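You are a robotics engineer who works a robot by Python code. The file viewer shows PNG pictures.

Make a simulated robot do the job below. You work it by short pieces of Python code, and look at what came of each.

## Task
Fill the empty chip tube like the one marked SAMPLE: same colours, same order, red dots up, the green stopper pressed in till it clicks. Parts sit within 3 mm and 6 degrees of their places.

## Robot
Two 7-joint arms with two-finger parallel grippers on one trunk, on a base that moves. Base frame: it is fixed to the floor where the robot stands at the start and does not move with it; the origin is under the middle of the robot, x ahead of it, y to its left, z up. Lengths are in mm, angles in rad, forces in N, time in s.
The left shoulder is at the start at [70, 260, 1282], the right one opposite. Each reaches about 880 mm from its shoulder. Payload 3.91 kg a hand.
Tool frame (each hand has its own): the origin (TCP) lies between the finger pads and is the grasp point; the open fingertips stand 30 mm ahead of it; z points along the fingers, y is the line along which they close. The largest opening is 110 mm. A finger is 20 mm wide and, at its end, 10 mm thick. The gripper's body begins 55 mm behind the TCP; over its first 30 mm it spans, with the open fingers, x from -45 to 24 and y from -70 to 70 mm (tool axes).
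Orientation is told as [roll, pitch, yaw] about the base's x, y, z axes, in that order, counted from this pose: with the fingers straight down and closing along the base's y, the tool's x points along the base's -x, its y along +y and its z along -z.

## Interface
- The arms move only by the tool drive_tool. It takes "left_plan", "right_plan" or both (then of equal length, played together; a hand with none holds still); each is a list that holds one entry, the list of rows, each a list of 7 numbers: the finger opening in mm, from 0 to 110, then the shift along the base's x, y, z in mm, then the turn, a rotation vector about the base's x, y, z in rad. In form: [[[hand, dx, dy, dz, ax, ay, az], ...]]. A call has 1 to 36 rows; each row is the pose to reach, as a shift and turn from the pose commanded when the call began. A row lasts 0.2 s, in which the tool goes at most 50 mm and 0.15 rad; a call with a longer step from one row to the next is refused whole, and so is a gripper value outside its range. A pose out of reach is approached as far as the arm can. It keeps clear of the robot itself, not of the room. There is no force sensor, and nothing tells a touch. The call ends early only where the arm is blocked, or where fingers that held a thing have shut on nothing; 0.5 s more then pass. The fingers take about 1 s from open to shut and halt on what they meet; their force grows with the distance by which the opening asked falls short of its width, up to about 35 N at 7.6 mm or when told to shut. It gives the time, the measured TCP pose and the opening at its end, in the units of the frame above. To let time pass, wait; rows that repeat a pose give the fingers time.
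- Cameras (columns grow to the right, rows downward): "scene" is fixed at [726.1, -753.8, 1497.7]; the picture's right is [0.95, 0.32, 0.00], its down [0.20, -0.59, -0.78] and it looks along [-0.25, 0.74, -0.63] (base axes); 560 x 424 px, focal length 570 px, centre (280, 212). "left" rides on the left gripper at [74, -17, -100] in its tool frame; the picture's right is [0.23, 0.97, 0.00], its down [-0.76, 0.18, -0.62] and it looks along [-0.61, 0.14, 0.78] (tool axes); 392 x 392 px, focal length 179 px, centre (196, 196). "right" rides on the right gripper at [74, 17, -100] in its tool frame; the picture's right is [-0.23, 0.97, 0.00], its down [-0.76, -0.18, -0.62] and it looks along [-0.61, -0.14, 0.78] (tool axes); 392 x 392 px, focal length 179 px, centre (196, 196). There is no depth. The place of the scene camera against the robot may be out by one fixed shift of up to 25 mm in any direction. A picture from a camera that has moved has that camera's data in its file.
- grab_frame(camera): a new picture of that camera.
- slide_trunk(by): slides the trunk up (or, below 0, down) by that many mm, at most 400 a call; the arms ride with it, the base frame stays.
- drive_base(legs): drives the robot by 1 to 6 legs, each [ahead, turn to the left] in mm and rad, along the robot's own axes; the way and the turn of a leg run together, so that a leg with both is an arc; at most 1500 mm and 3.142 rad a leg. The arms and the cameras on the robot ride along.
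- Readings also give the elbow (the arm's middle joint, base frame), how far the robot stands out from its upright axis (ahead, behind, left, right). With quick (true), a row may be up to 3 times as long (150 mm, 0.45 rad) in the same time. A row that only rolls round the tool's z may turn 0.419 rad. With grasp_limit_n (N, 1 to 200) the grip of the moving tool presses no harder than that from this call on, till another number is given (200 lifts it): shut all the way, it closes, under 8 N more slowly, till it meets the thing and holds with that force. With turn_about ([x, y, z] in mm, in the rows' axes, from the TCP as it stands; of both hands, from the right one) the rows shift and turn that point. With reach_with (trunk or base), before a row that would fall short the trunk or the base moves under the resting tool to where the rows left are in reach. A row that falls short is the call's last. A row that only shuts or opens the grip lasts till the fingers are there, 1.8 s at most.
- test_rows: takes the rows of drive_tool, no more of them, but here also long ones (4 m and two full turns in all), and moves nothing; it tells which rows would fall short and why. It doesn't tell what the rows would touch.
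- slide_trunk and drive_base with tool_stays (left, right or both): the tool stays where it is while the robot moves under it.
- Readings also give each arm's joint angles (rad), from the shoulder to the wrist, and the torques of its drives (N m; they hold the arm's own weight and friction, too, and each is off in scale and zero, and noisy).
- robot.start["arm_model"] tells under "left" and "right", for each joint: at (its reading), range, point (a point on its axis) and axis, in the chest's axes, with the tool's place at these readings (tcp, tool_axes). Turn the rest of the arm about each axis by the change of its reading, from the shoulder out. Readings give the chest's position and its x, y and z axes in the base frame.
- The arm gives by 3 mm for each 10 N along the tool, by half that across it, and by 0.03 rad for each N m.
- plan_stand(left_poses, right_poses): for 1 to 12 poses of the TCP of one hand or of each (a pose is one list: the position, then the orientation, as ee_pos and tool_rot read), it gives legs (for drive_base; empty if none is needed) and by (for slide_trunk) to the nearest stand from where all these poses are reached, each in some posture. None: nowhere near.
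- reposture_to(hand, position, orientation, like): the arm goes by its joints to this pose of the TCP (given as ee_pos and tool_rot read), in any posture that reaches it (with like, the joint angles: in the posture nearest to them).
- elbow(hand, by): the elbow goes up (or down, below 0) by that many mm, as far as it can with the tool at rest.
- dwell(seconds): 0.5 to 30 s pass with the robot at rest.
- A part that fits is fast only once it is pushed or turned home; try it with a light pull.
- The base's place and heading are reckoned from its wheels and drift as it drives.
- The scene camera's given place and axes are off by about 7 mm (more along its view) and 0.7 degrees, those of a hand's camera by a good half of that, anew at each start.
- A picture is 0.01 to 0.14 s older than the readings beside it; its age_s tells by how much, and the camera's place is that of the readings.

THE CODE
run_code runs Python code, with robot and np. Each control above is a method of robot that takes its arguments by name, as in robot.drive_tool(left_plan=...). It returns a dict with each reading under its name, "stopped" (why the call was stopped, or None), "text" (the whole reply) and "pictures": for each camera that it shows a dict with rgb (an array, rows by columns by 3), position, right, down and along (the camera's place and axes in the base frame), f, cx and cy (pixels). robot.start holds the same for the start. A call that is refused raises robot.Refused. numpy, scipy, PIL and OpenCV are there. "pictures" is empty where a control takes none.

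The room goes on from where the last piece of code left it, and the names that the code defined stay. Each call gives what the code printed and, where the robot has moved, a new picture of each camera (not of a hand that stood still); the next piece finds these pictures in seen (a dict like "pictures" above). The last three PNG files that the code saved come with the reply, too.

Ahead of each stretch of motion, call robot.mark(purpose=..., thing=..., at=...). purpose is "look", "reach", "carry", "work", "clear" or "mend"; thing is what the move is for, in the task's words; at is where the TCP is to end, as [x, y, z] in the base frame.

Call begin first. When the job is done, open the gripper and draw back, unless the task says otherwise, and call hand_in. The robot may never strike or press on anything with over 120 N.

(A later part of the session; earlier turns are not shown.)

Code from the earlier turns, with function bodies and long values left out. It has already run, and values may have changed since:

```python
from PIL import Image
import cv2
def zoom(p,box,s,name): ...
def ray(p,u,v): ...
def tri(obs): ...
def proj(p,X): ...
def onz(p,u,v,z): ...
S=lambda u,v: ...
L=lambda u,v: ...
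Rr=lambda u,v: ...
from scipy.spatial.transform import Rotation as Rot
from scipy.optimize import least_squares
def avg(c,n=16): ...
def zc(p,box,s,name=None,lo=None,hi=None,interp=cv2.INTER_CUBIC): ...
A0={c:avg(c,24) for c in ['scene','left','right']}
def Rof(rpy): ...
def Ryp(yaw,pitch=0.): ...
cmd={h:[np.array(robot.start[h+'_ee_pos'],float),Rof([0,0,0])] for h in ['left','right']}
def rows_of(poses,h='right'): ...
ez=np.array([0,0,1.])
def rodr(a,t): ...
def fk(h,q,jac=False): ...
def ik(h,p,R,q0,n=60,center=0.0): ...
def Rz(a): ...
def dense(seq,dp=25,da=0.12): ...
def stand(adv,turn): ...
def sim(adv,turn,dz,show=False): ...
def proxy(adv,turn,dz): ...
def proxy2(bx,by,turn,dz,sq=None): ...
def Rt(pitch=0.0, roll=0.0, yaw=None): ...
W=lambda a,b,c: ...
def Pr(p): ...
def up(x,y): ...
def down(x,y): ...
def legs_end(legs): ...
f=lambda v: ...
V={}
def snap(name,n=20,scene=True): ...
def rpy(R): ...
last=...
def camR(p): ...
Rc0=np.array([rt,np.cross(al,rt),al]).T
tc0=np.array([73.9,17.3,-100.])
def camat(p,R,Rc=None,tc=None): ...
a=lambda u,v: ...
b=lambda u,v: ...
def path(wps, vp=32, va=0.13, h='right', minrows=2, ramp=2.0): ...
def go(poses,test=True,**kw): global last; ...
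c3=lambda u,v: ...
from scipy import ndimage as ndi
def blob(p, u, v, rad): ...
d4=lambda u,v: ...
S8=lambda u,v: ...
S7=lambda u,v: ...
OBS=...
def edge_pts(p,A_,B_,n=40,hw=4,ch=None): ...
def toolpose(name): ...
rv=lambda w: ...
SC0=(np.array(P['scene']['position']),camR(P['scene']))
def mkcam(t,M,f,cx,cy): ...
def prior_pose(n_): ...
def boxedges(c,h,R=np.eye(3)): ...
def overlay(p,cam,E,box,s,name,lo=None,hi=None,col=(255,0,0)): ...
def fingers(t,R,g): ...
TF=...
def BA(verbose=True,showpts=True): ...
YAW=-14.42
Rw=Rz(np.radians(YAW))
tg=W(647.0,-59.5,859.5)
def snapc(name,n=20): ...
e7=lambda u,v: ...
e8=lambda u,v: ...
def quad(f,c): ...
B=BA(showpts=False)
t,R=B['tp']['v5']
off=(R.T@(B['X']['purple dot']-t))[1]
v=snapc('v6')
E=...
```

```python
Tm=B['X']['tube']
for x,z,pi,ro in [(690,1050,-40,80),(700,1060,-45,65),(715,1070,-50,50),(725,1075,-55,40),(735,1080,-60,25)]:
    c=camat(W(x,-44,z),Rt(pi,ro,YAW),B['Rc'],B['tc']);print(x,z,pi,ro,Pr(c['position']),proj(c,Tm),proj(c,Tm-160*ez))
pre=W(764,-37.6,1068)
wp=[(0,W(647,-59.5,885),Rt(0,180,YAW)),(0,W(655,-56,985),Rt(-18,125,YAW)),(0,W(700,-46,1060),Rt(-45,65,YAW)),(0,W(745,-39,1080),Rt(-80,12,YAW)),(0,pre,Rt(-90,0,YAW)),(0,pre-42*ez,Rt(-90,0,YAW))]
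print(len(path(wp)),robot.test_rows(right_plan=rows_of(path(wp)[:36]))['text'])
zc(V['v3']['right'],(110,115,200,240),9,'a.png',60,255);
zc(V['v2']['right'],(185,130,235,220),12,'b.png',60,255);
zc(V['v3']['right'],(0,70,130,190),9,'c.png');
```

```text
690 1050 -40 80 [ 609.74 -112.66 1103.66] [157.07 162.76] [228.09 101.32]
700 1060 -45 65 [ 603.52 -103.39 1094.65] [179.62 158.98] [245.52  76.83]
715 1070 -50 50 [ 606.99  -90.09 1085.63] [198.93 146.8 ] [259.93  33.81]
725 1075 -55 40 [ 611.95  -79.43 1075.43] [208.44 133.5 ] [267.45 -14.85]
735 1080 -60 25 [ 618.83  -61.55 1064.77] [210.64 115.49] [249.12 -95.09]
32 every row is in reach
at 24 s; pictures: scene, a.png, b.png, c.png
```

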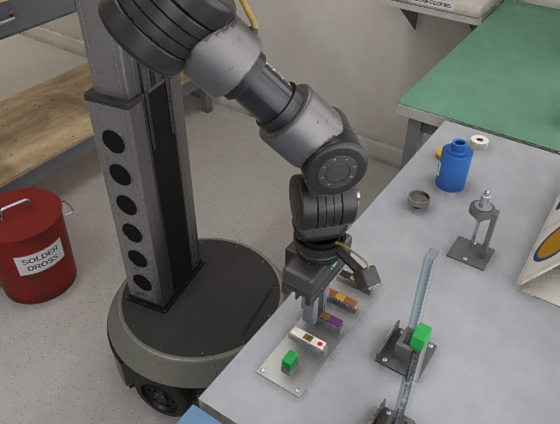

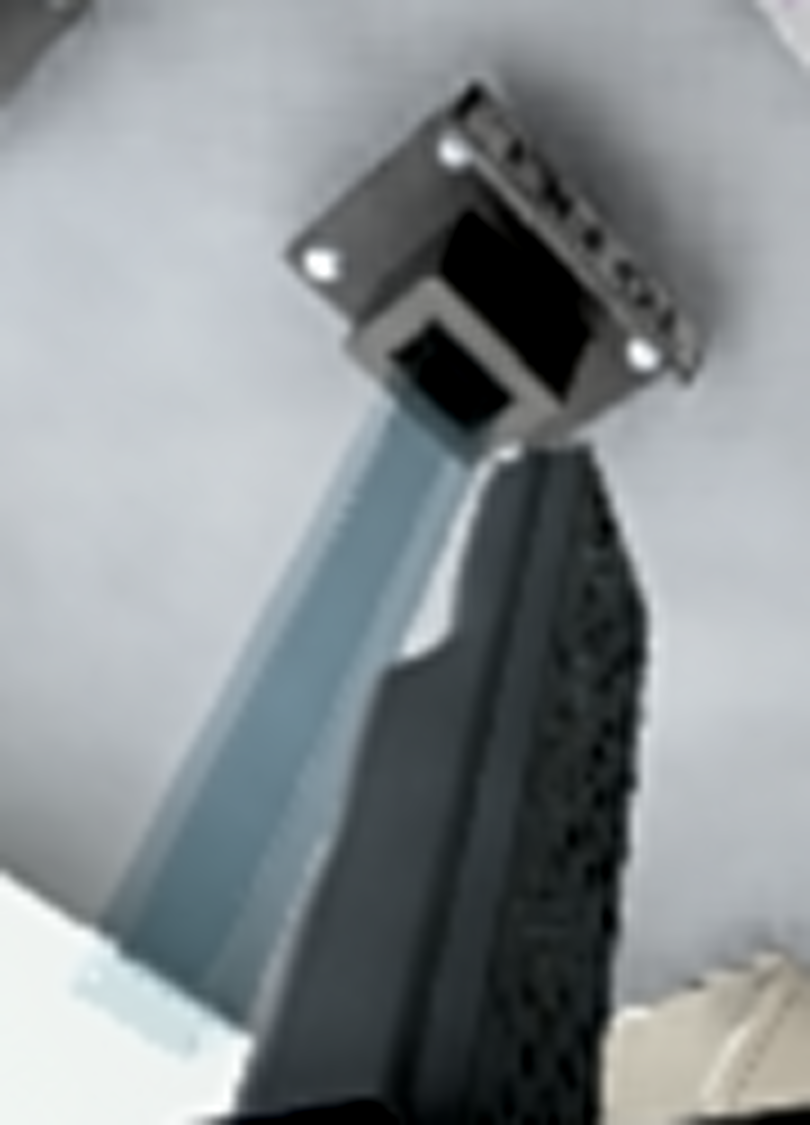

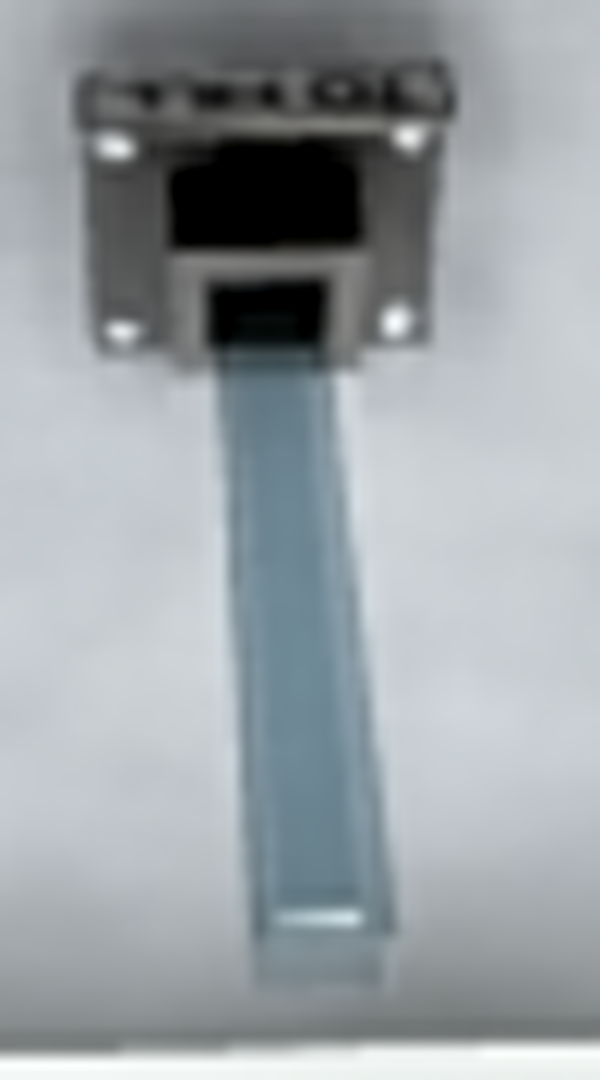

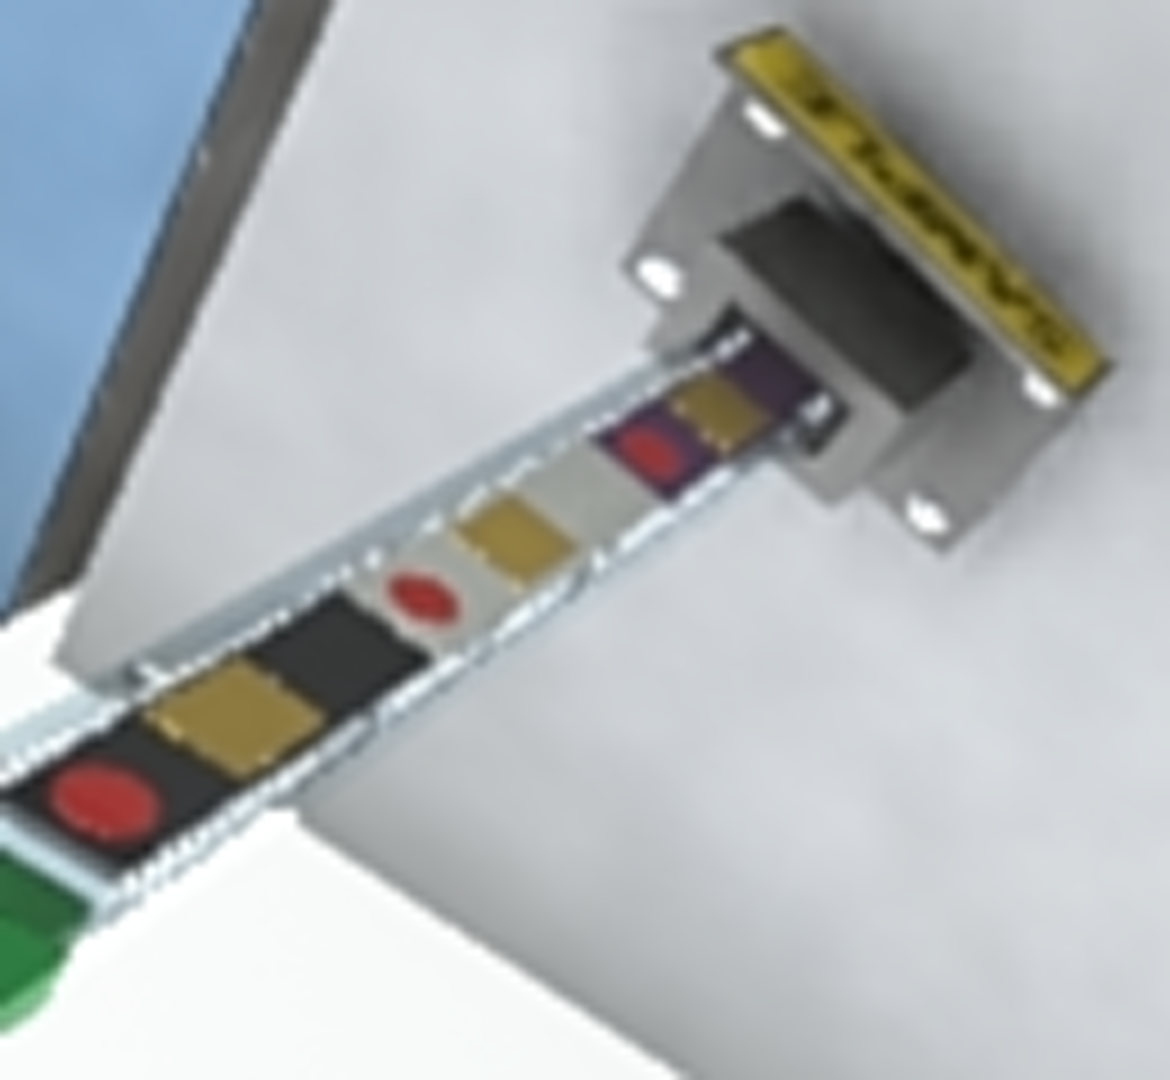

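```python
pre=W(764,-37.6,1066)
robot.mark(purpose='carry',thing='purple chip',at=[float(k) for k in pre-39*ez])
wp=[(0,W(647,-59.3,885),Rt(0,180,YAW)),(0,W(655,-56,985),Rt(-18,125,YAW)),(0,W(700,-46,1058),Rt(-48,65,YAW)),(0,W(748,-39,1076),Rt(-81,11,YAW)),(0,pre,Rt(-90,0,YAW))]
go(path(wp))
v=snapc('v7',30)
def tubeE(c=None,hx=6.2,hy=10.): 
    c=Tm if c is None else c
    return boxedges(c-ez*82,np.array([hx,hy,82]),Rw)
def chipE(t,R,c=[18.2,0,21.0]):
    c=np.array(c,float)
    return boxedges(t+R@(c+[0,0,1.8]),np.array([26,7,1.8]),R)+boxedges(t+R@(c+[0,-7.6,5.5]),np.array([24.5,.1,3.5]),R)+boxedges(t+R@(c+[0,7.6,5.5]),np.array([24.5,.1,3.5]),R)
E=fingers(*v['tp'],last['right_finger_gap'])+tubeE()+chipE(*v['tp'])
overlay(v['right'],v['cam'],E,(130,40,260,200),7,'a.png')
overlay(v['scene'],B['cams']['s'],E,(400,195,470,285),13,'b.png')
zc(v['scene'],(400,195,470,285),13,'c.png');
```

```text
31 rows; t 30.5 stopped None cmd [ 764.   -37.6 1066. ] err [-0.92 -0.19 -0.8 ] mrad [-1.58 -0.85  3.68] gap 15.1 q [0.756, 0.894, -1.756, 1.614, 1.258, -0.607, 0.934] tau [13.93, 7.87, 6.11, 2.02, 1.62, 0.63, 0.05] chest [158.7, 226.0, 1401.1]
v7 cam-cmd [ 0.3   1.09 -1.18] [-2.78 -0.75  3.89]
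at 31 s; pictures: scene, right, a.png, b.png, c.png
```

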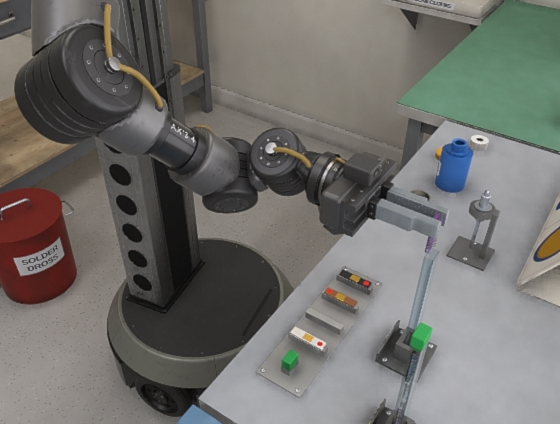

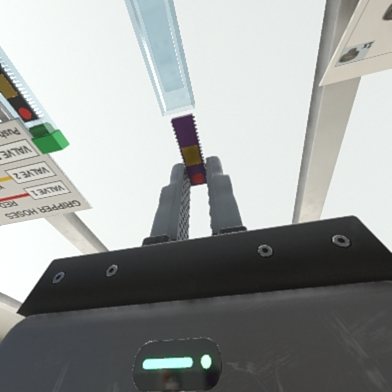

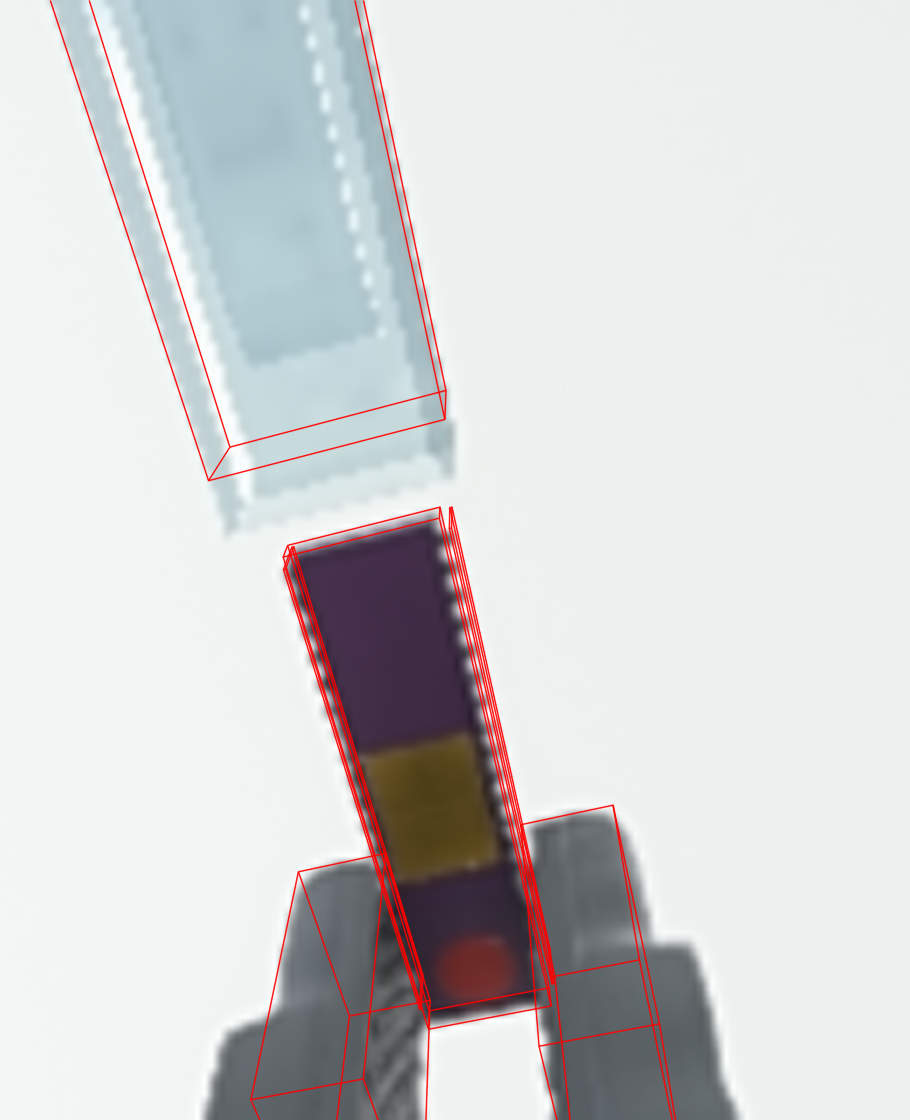

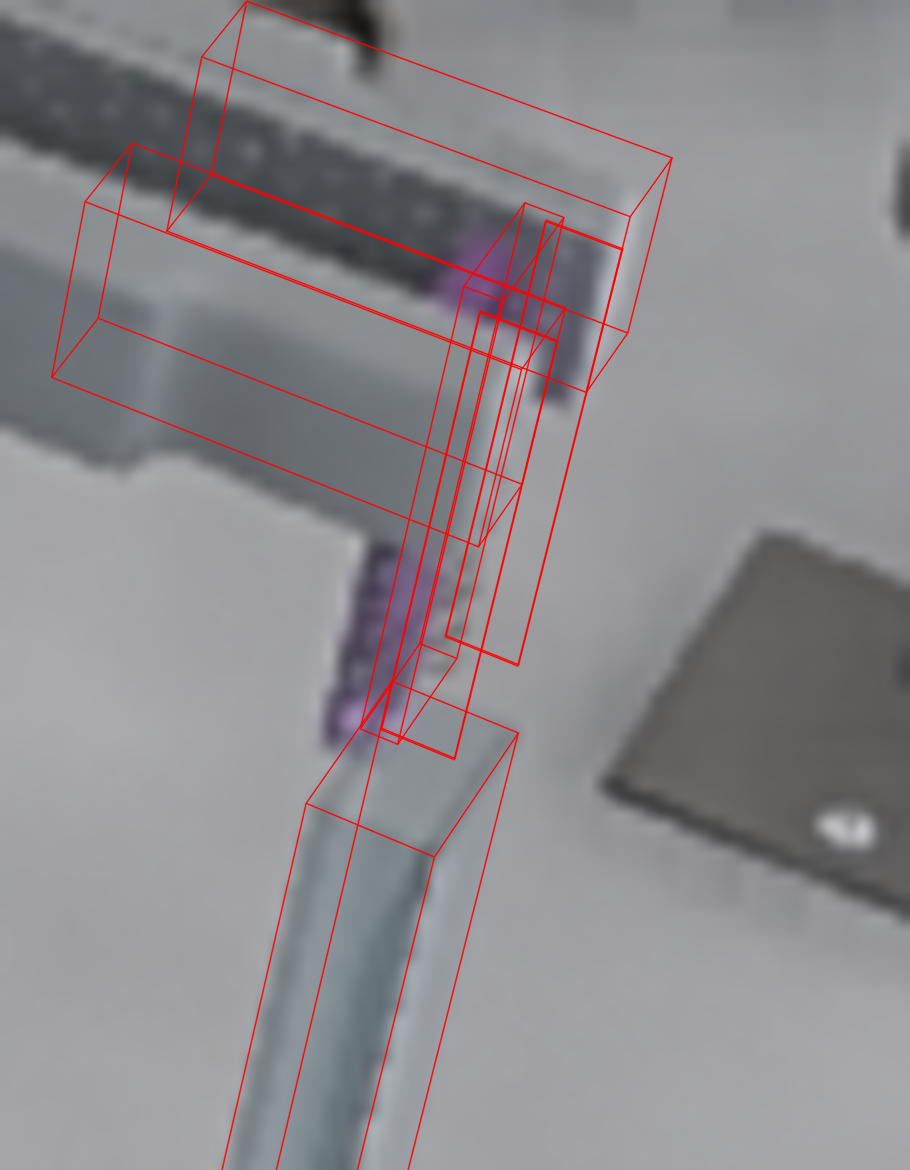

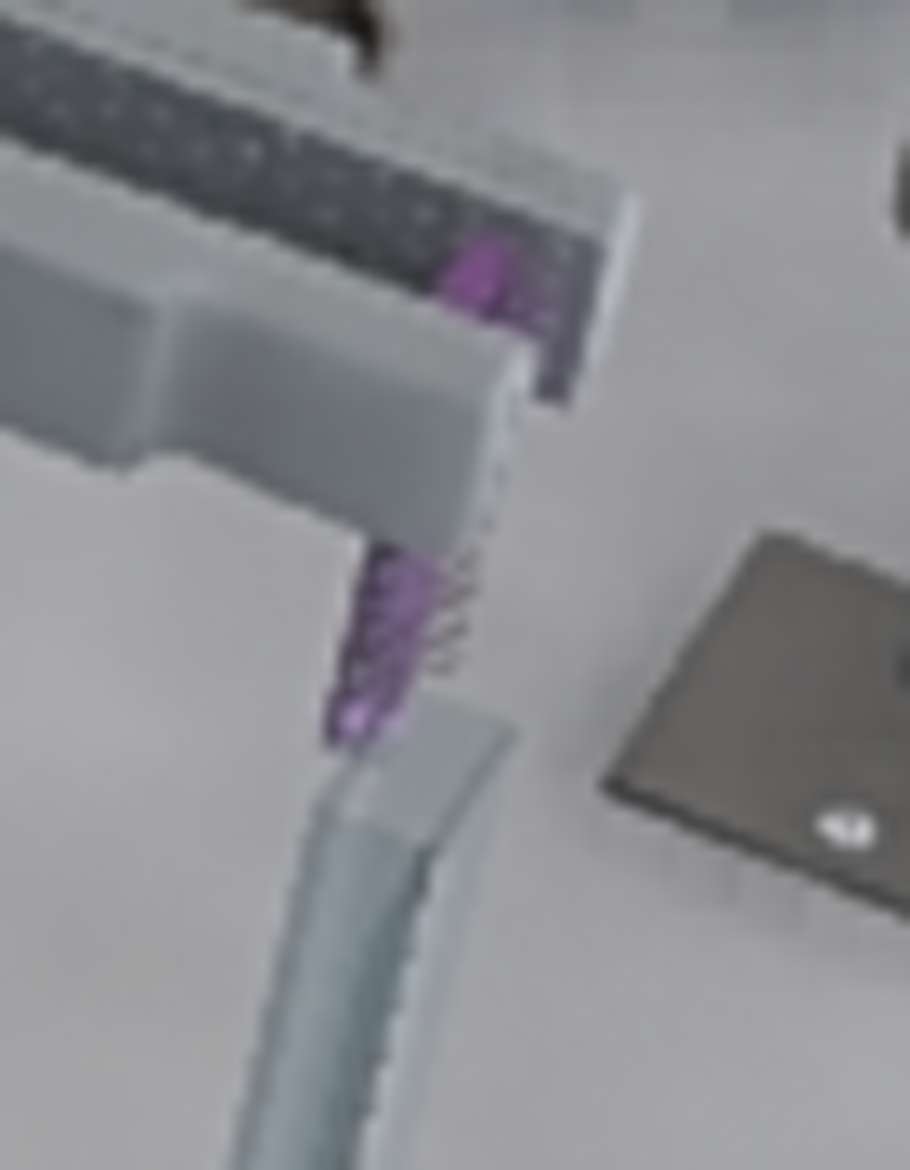

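```python
import matplotlib; matplotlib.use('Agg'); import matplotlib.pyplot as plt
def rect(p,cam,O,U,Vv,ur,vr,st=0.1,order=3):
    us=np.arange(ur[0],ur[1]+1e-6,st);vs=np.arange(vr[1],vr[0]-1e-6,-st)
    X=O+us[None,:,None]*U+vs[:,None,None]*Vv
    uv=proj(cam,X);im=np.asarray(p['rgb'],float)
    return us,vs,np.stack([ndi.map_coordinates(im[...,k],[uv[...,1]-.5,uv[...,0]-.5],order=order,mode='nearest') for k in range(3)],-1)
ct=camat(np.zeros(3),np.eye(3),B['Rc'],B['tc']);print(B['tc'])
us,vs,im=rect(V['v7']['right'],ct,np.array([0,0,21.]),np.array([0,1.,0]),np.array([-1.,0,0]),(-16,16),(-100,10))
fig,ax=plt.subplots(1,2,figsize=(13,11),gridspec_kw=dict(width_ratios=[1,2.5]))
ax[0].imshow(np.clip(im,0,255).astype(np.uint8),extent=[us[0],us[-1],vs[-1],vs[0]])
for lo,hi in [(-95,-85),(-75,-62),(-57,-51),(-42,-28)]:
    m=(vs>lo)&(vs<hi);ax[1].plot(us,im[m][...,0].mean(0),label=str((lo,hi)))
ax[1].legend();ax[1].set_xticks(np.arange(-16,17,2));ax[1].grid();plt.tight_layout();plt.savefig('a.png',dpi=90);plt.close()
zc(V['v7']['right'],(150,75,210,135),18,'b.png',150,255);
zc(V['v7']['right'],(0,40,80,165),9,'c.png');
```

```text
Traceback (most recent call last):
  File "code23", line 2, in <module>
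    import matplotlib; matplotlib.use('Agg'); import matplotlib.pyplot as plt
    ^^^^^^^^^^^^^^^^^
ModuleNotFoundError: No module named 'matplotlib'
at 31 s; pictures: none, as the robot has not moved
```

```python
def rect(p,cam,O,U,Vv,ur,vr,st=0.1,order=3):
    us=np.arange(ur[0],ur[1]+1e-6,st);vs=np.arange(vr[1],vr[0]-1e-6,-st)
    X=O+us[None,:,None]*U+vs[:,None,None]*Vv
    uv=proj(cam,X);im=np.asarray(p['rgb'],float)
    return us,vs,np.stack([ndi.map_coordinates(im[...,k],[uv[...,1]-.5,uv[...,0]-.5],order=order,mode='nearest') for k in range(3)],-1)
def ticks(im,us,vs,du=5,dv=5,lo=0,hi=255):
    im=np.ascontiguousarray(np.clip((im-lo)/(hi-lo)*255,0,255).astype(np.uint8));st=us[1]-us[0]
    for u in np.arange(np.ceil(us[0]/du)*du,us[-1],du):
        x=int(round((u-us[0])/st));cv2.line(im,(x,0),(x,8),(255,0,0),1);cv2.putText(im,'%g'%u,(x-8,22),0,.4,(255,0,0),1)
    for v_ in np.arange(np.ceil(vs[-1]/dv)*dv,vs[0],dv):
        y=int(round((vs[0]-v_)/st));cv2.line(im,(0,y),(8,y),(255,0,0),1);cv2.putText(im,'%g'%v_,(10,y+4),0,.4,(255,0,0),1)
    return im
def plot(us,curves,w=900,h=500,yr=(0,255),du=1):
    im=np.full((h,w,3),255,np.uint8);X=lambda u:(u-us[0])/(us[-1]-us[0])*(w-1)
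    for u in np.arange(np.ceil(us[0]),us[-1]+.01,du):
        cv2.line(im,(int(round(X(u))),0),(int(round(X(u))),h),(215,215,215),1);cv2.putText(im,'%g'%u,(int(X(u))-8,h-4),0,.35,(0,0,0),1)
    for c,col in zip(curves,[(255,0,0),(0,150,0),(0,0,255),(0,0,0),(200,0,200),(230,150,0)]):
        pts_=np.c_[X(us),(yr[1]-c)/(yr[1]-yr[0])*(h-1)];cv2.polylines(im,[(pts_*16).astype(np.int32)],False,col,1,cv2.LINE_AA,4)
    return im
ct=camat(np.zeros(3),np.eye(3),B['Rc'],B['tc']);print(B['tc'])
us,vs,im=rect(V['v7']['right'],ct,np.array([0,0,21.]),np.array([0,1.,0]),np.array([-1.,0,0]),(-16,16),(-100,10))
cur=[im[(vs>lo)&(vs<hi)][...,0].mean(0) for lo,hi in [(-95,-85),(-75,-62),(-57,-51),(-42,-28)]]
Image.fromarray(np.hstack([ticks(im,us,vs),plot(us,cur,960,len(vs))])).save('a.png')
zc(V['v7']['right'],(150,75,210,135),18,'b.png',150,255);
zc(V['v7']['right'],(0,40,80,165),9,'c.png');
```

```text
[ 71.59  15.32 -93.14]
at 31 s; pictures: a.png, b.png, c.png
```

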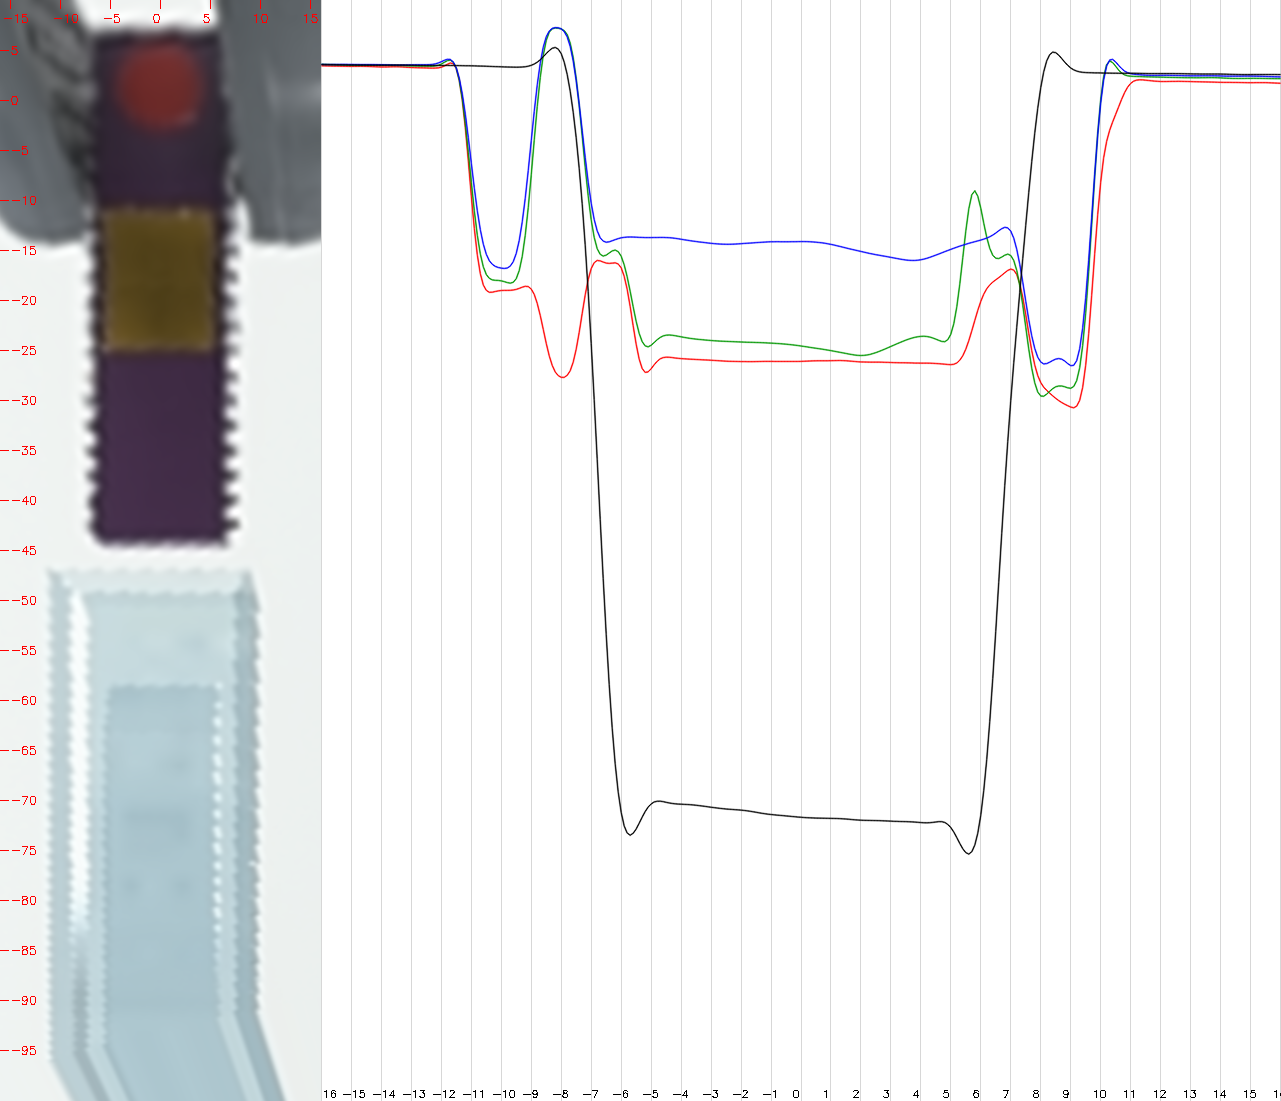

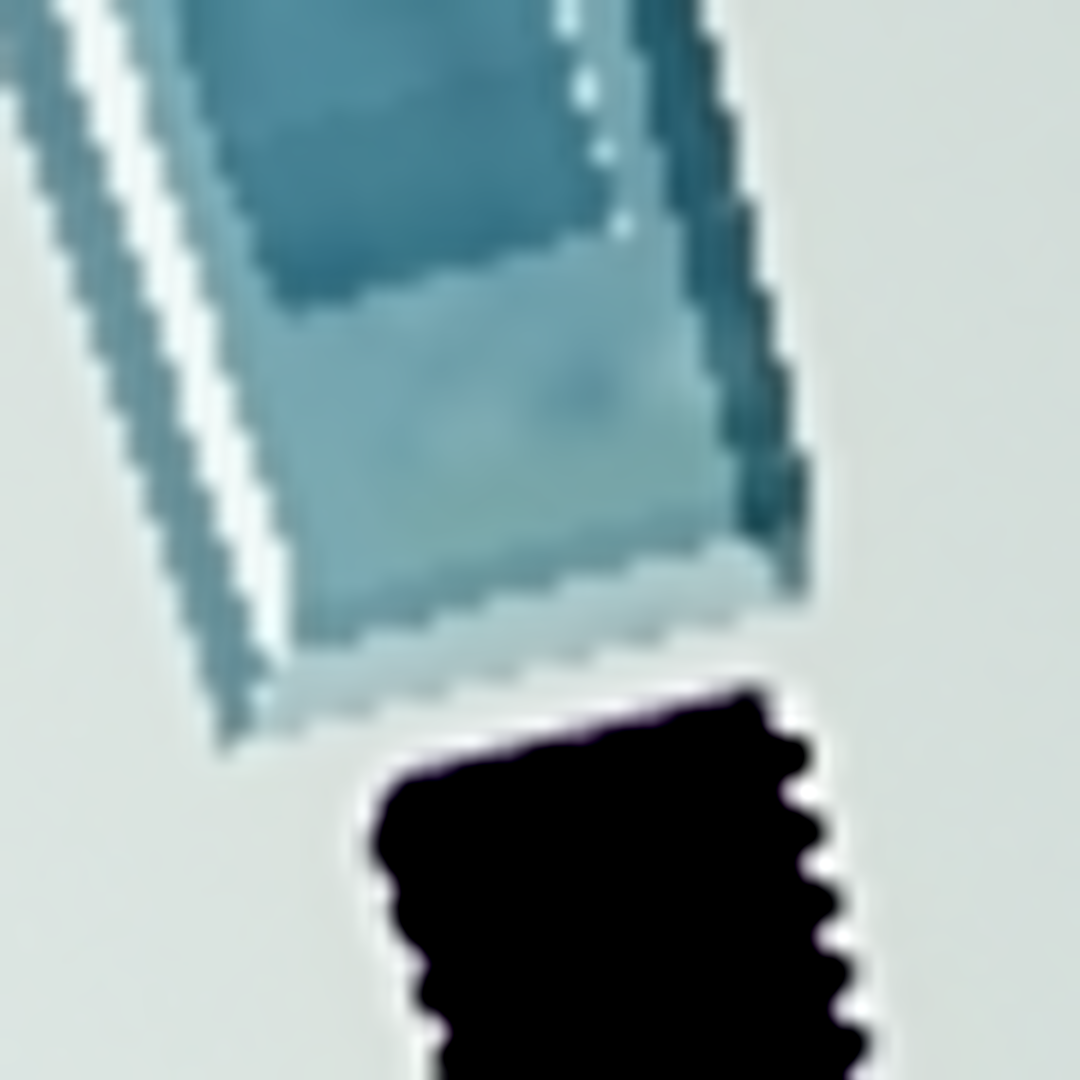

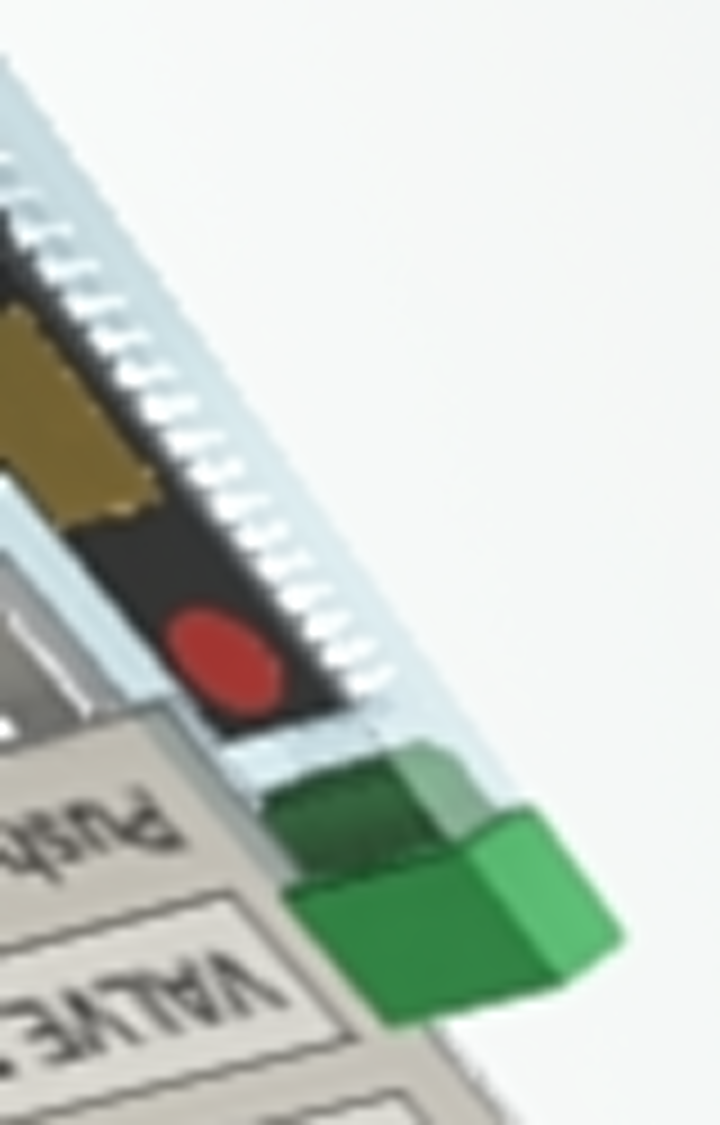

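```python
exw,eyw=Rw[:,0],Rw[:,1]
sc=B['cams']['s'];print(Pr(sc['position']))
# plane of the tube's near side wall; horizontal axis = depth x', vertical = z
O=Tm-10.15*eyw
us,vs,im=rect(V['v7']['scene'],sc,O,exw,ez,(-16,16),(-70,60),0.125)
cur=[im[(vs>lo)&(vs<hi)].mean(2).mean(0) for lo,hi in [(-65,-40),(-40,-15),(-9,-2),(7,17),(16,28)]]
Image.fromarray(np.hstack([ticks(im,us,vs,lo=40,hi=200),plot(us,cur,960,len(vs),(50,190))])).save('a.png')
us,vs,im=rect(A0['scene'],sc,Tm,exw,eyw,(-12,12),(-16,16),0.04)
cur=[im[(vs>lo)&(vs<hi)].mean(2).mean(0) for lo,hi in [(-8,0),(0,8)]]
cur2=[im[:,(us>-4)&(us<4)].mean(2).mean(1)[::-1]]
Image.fromarray(np.hstack([ticks(im,us,vs,2,2,lo=100,hi=190),np.vstack([plot(us,cur,700,400,(100,190)),plot(vs[::-1],cur2,700,401,(100,190))])])).save('b.png')
us,vs,im=rect(V['v2']['right'],B['cams']['v2'],Tm,exw,eyw,(-16,12),(-16,16),0.04)
cur=[im[(vs>lo)&(vs<hi)][...,0].mean(0) for lo,hi in [(-8,0),(0,8)]]
cur2=[im[:,(us>-4)&(us<4)][...,0].mean(1)[::-1]]
Image.fromarray(np.hstack([ticks(im,us,vs,2,2,lo=100,hi=220),np.vstack([plot(us,cur,700,400,(100,220)),plot(vs[::-1],cur2,700,401,(100,220))])])).save('c.png')
```

```text
[ 919.93 -551.22 1478.85]
at 31 s; pictures: a.png, b.png, c.png
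```

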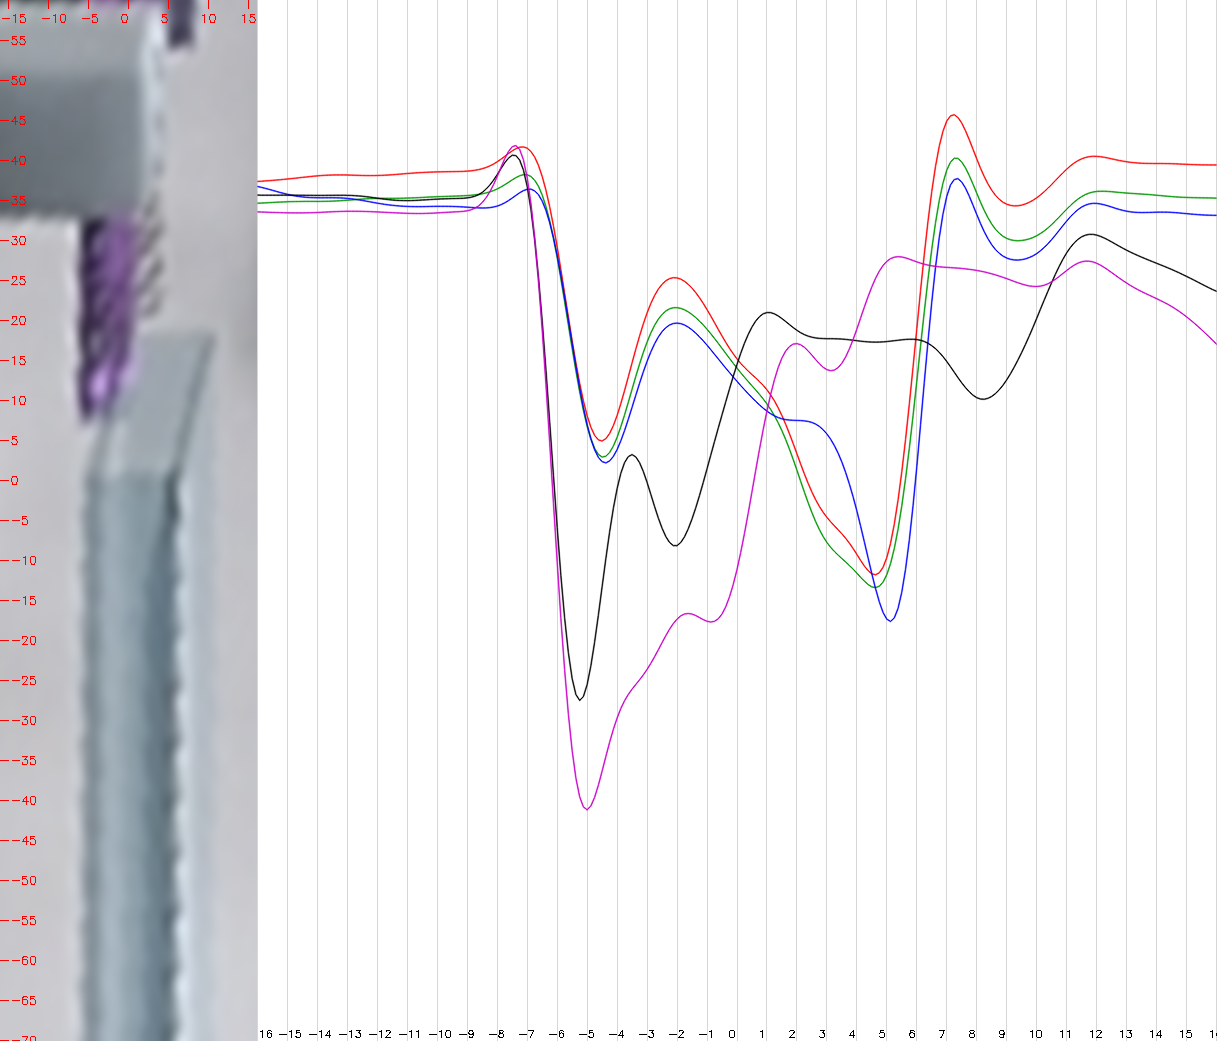

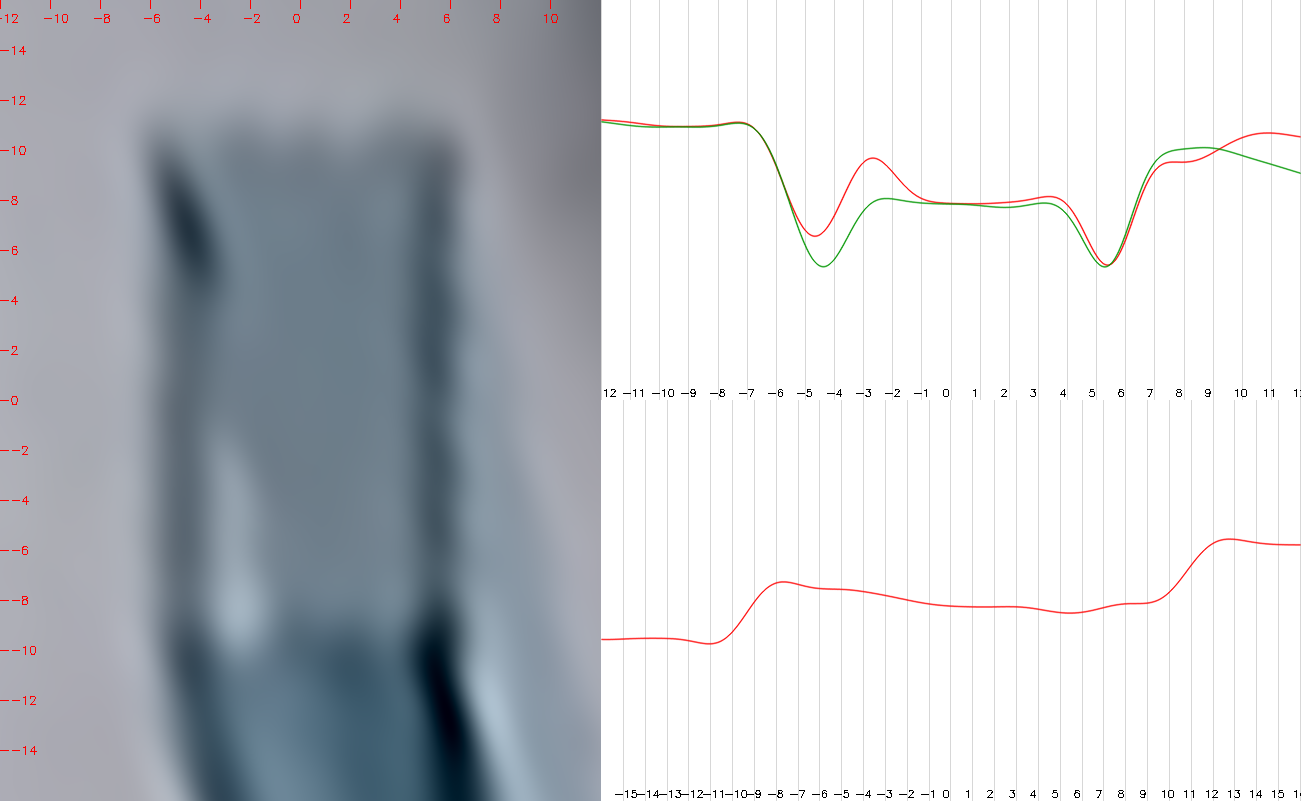

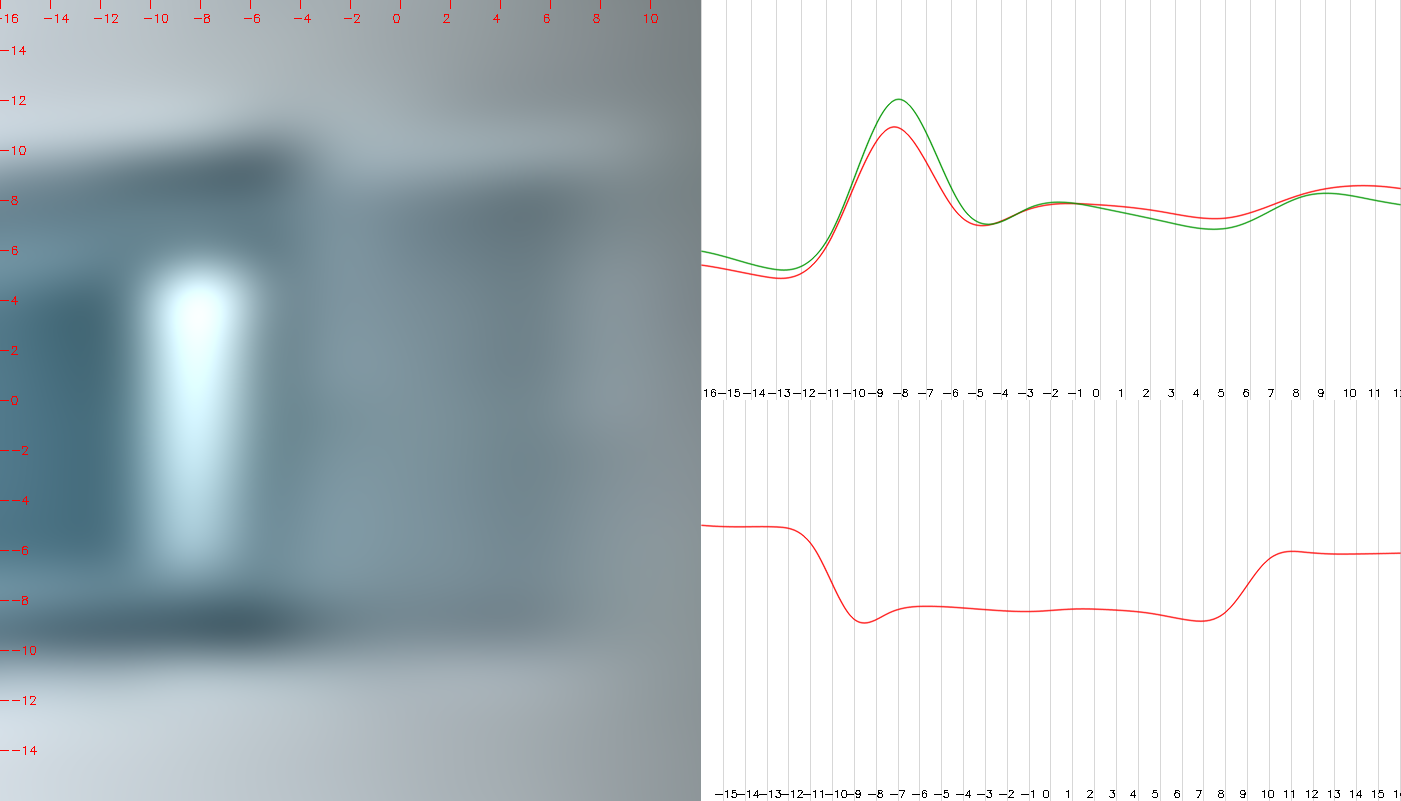

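```python
def gpk(us,c,lo,hi,sign,sm=2):
    g=sign*ndi.gaussian_filter1d(c,sm,order=1);m=np.where((us>=lo)&(us<=hi))[0];i=m[g[m].argmax()]
    d=(g[i-1]-g[i+1])/(2*(g[i-1]-2*g[i]+g[i+1]));return us[i]+np.clip(d,-1,1)*(us[1]-us[0])
def meas(name,col=0,draw=True):
    v=V[name]
    us,vs,im=rect(v['right'],ct,np.array([0,0,21.]),np.array([0,1.,0]),np.array([-1.,0,0]),(-16,16),(-90,12))
    pr=lambda lo,hi:im[(vs>lo)&(vs<hi)][...,col].mean(0)
    out={}
    for k,(lo,hi) in {'tube low':(-88,-75),'tube up':(-68,-56)}.items():
        c=pr(lo,hi);bg=c[:15].mean();i0=np.argmax(c<bg-18);bg=c[-15:].mean();i1=len(c)-1-np.argmax(c[::-1]<bg-25)
        out[k]=(gpk(us,c,us[i0]-.7,us[i0]+.7,-1),gpk(us,c,us[i1]-.7,us[i1]+.7,1))
    for k,(lo,hi) in {'chip low':(-42,-34.4),'chip up':(-34,-26.4)}.items():
        c=pr(lo,hi);out[k]=(gpk(us,c,-9,-5,-1),gpk(us,c,5,9,1))
    print({k:np.round(x,2).tolist() for k,x in out.items()})
    i1=ticks(im,us,vs);p1_=plot(us,[pr(-88,-75),pr(-68,-56),pr(-42,-34.4),pr(-34,-26.4)],800,510)
    us2,vs2,im2=rect(v['scene'],sc,O,exw,ez,(-16,16),(-45,57),0.1)
    q=lambda lo,hi:im2[(vs2>lo)&(vs2<hi)].mean(2).mean(0)
    dz=Pr(v['cmd'][0])[2]-1066
    cs=[q(-45,-25),q(9+dz,19+dz),q(19+dz,29+dz)]
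    print('scene: tube front %.2f chip low %.2f chip up %.2f'%tuple(gpk(us2,c,-9,-1,-1) for c in cs))
    Image.fromarray(np.hstack([i1,ticks(im2,us2,vs2,lo=30,hi=230),np.vstack([p1_,plot(us2,cs,800,511,(30,230))])])).save('a.png')
meas('v7')
go(path([(0,cmd['right'][0]+4.15*exw-1.24*eyw-1.0*ez,cmd['right'][1])],vp=5))
v=snapc('v8');meas('v8')
```

```text
{'tube low': [-11.09, 9.71], 'tube up': [-11.03, 9.71], 'chip low': [-6.83, 6.68], 'chip up': [-6.72, 6.61]}
scene: tube front -5.69 chip low -6.24 chip up -6.12
3 rows; t 31.4 stopped None cmd [ 768.16  -38.8  1065.  ] err [0.25 1.61 0.6 ] mrad [-4.64 -1.21  3.68] gap 15.1 q [0.759, 0.895, -1.752, 1.602, 1.243, -0.606, 0.949] tau [13.94, 8.26, 6.05, 1.76, 1.68, 0.51, 0.03] chest [158.8, 225.9, 1401.1]
v8 cam-cmd [-1.57  0.97  1.1 ] [-5.1  -0.21  3.65]
{'tube low': [-10.08, 11.27], 'tube up': [-10.12, 11.24], 'chip low': [-6.89, 6.67], 'chip up': [-6.73, 6.61]}
scene: tube front -5.70 chip low -3.11 chip up -2.94
at 31 s; pictures: scene, right, a.png
```

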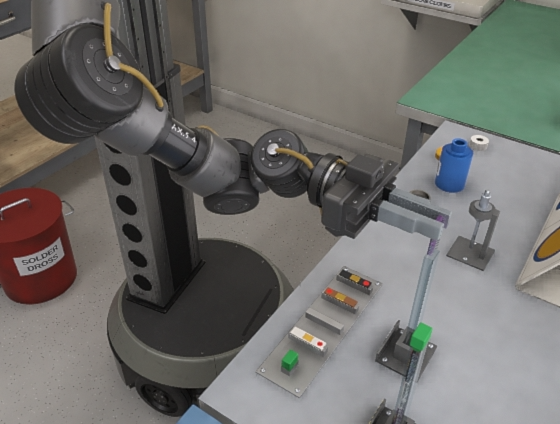

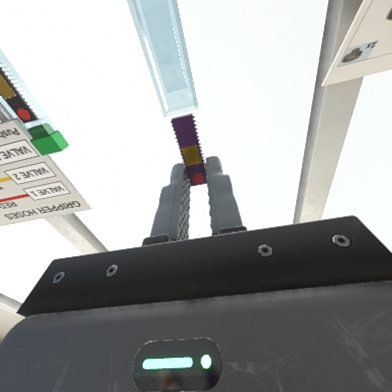

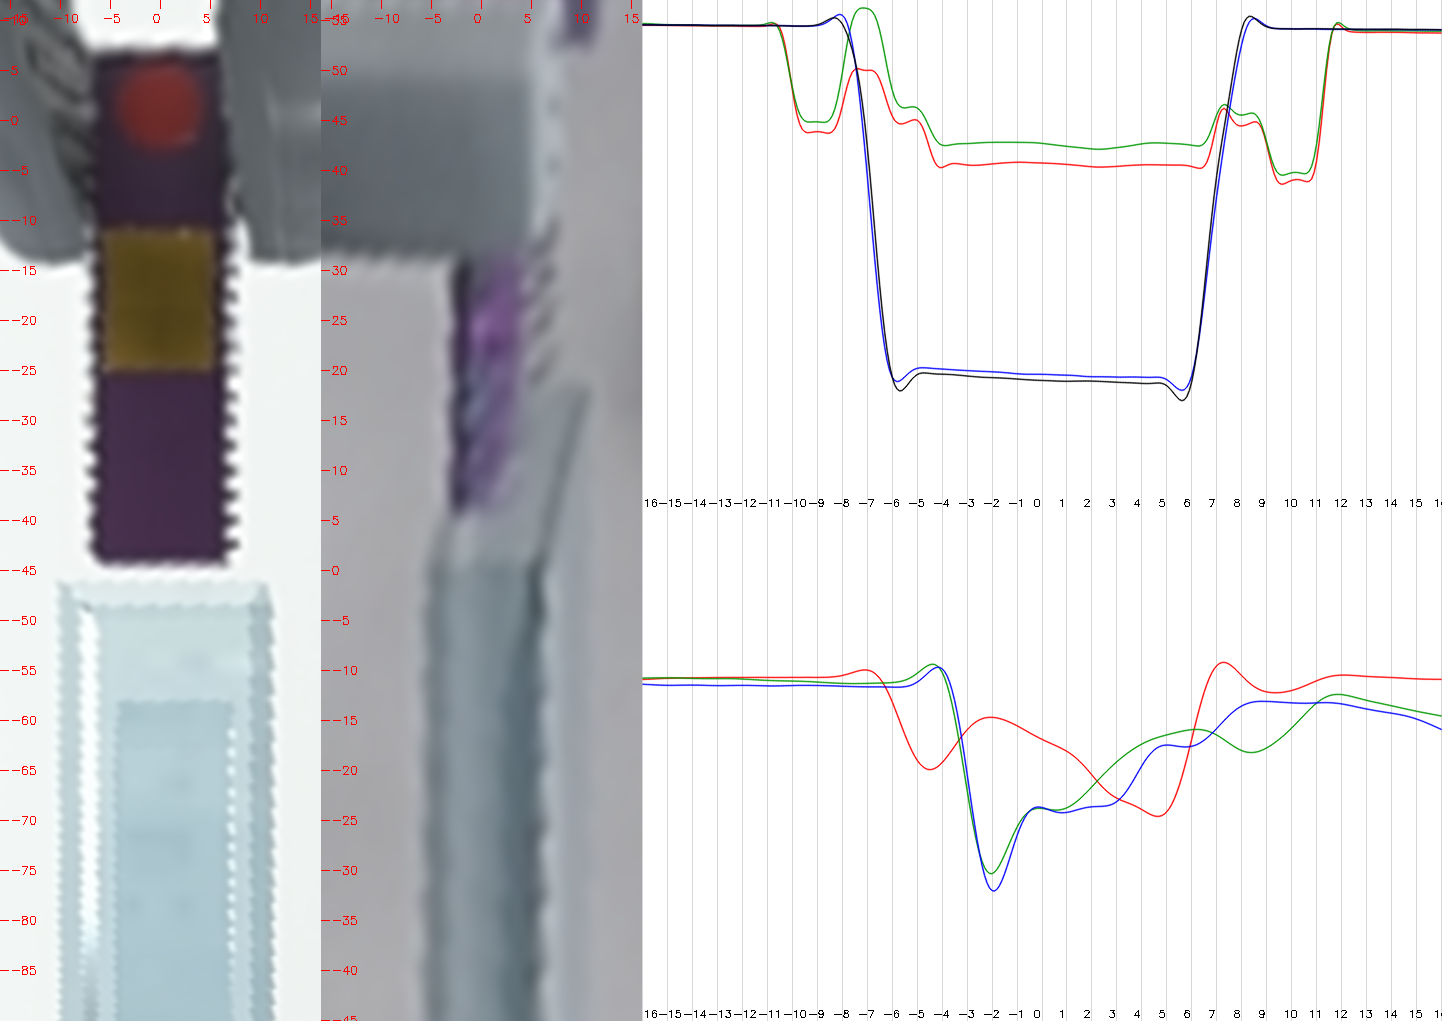

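```python
p0,Ri=cmd['right'][0].copy(),cmd['right'][1].copy()
pc=p0+0.5*exw+0.45*eyw
go([(0,pc-0.5*ez,Ri),(0,pc-2*ez,Ri),(0,pc-5*ez,Ri),(0,pc-8*ez,Ri)])
v=snapc('v9');meas('v9')
```

```text
4 rows; t 32.5 stopped None cmd [ 768.66  -38.34 1057.  ] err [0.03 0.5  0.7 ] mrad [-5.69 -1.1   2.68] gap 15.1 q [0.749, 0.881, -1.749, 1.573, 1.239, -0.597, 0.965] tau [13.77, 8.06, 6.46, 1.46, 1.74, 0.65, 0.05] chest [158.7, 225.9, 1401.1]
v9 cam-cmd [0.22 1.36 1.05] [-6.74 -1.47  3.5 ]
{'tube low': [-10.63, 10.96], 'tube up': [-10.68, 10.88], 'chip low': [-6.96, 6.77], 'chip up': [-6.73, 6.63]}
scene: tube front -5.70 chip low -2.05 chip up -1.91
at 33 s; pictures: scene, right, a.png
```

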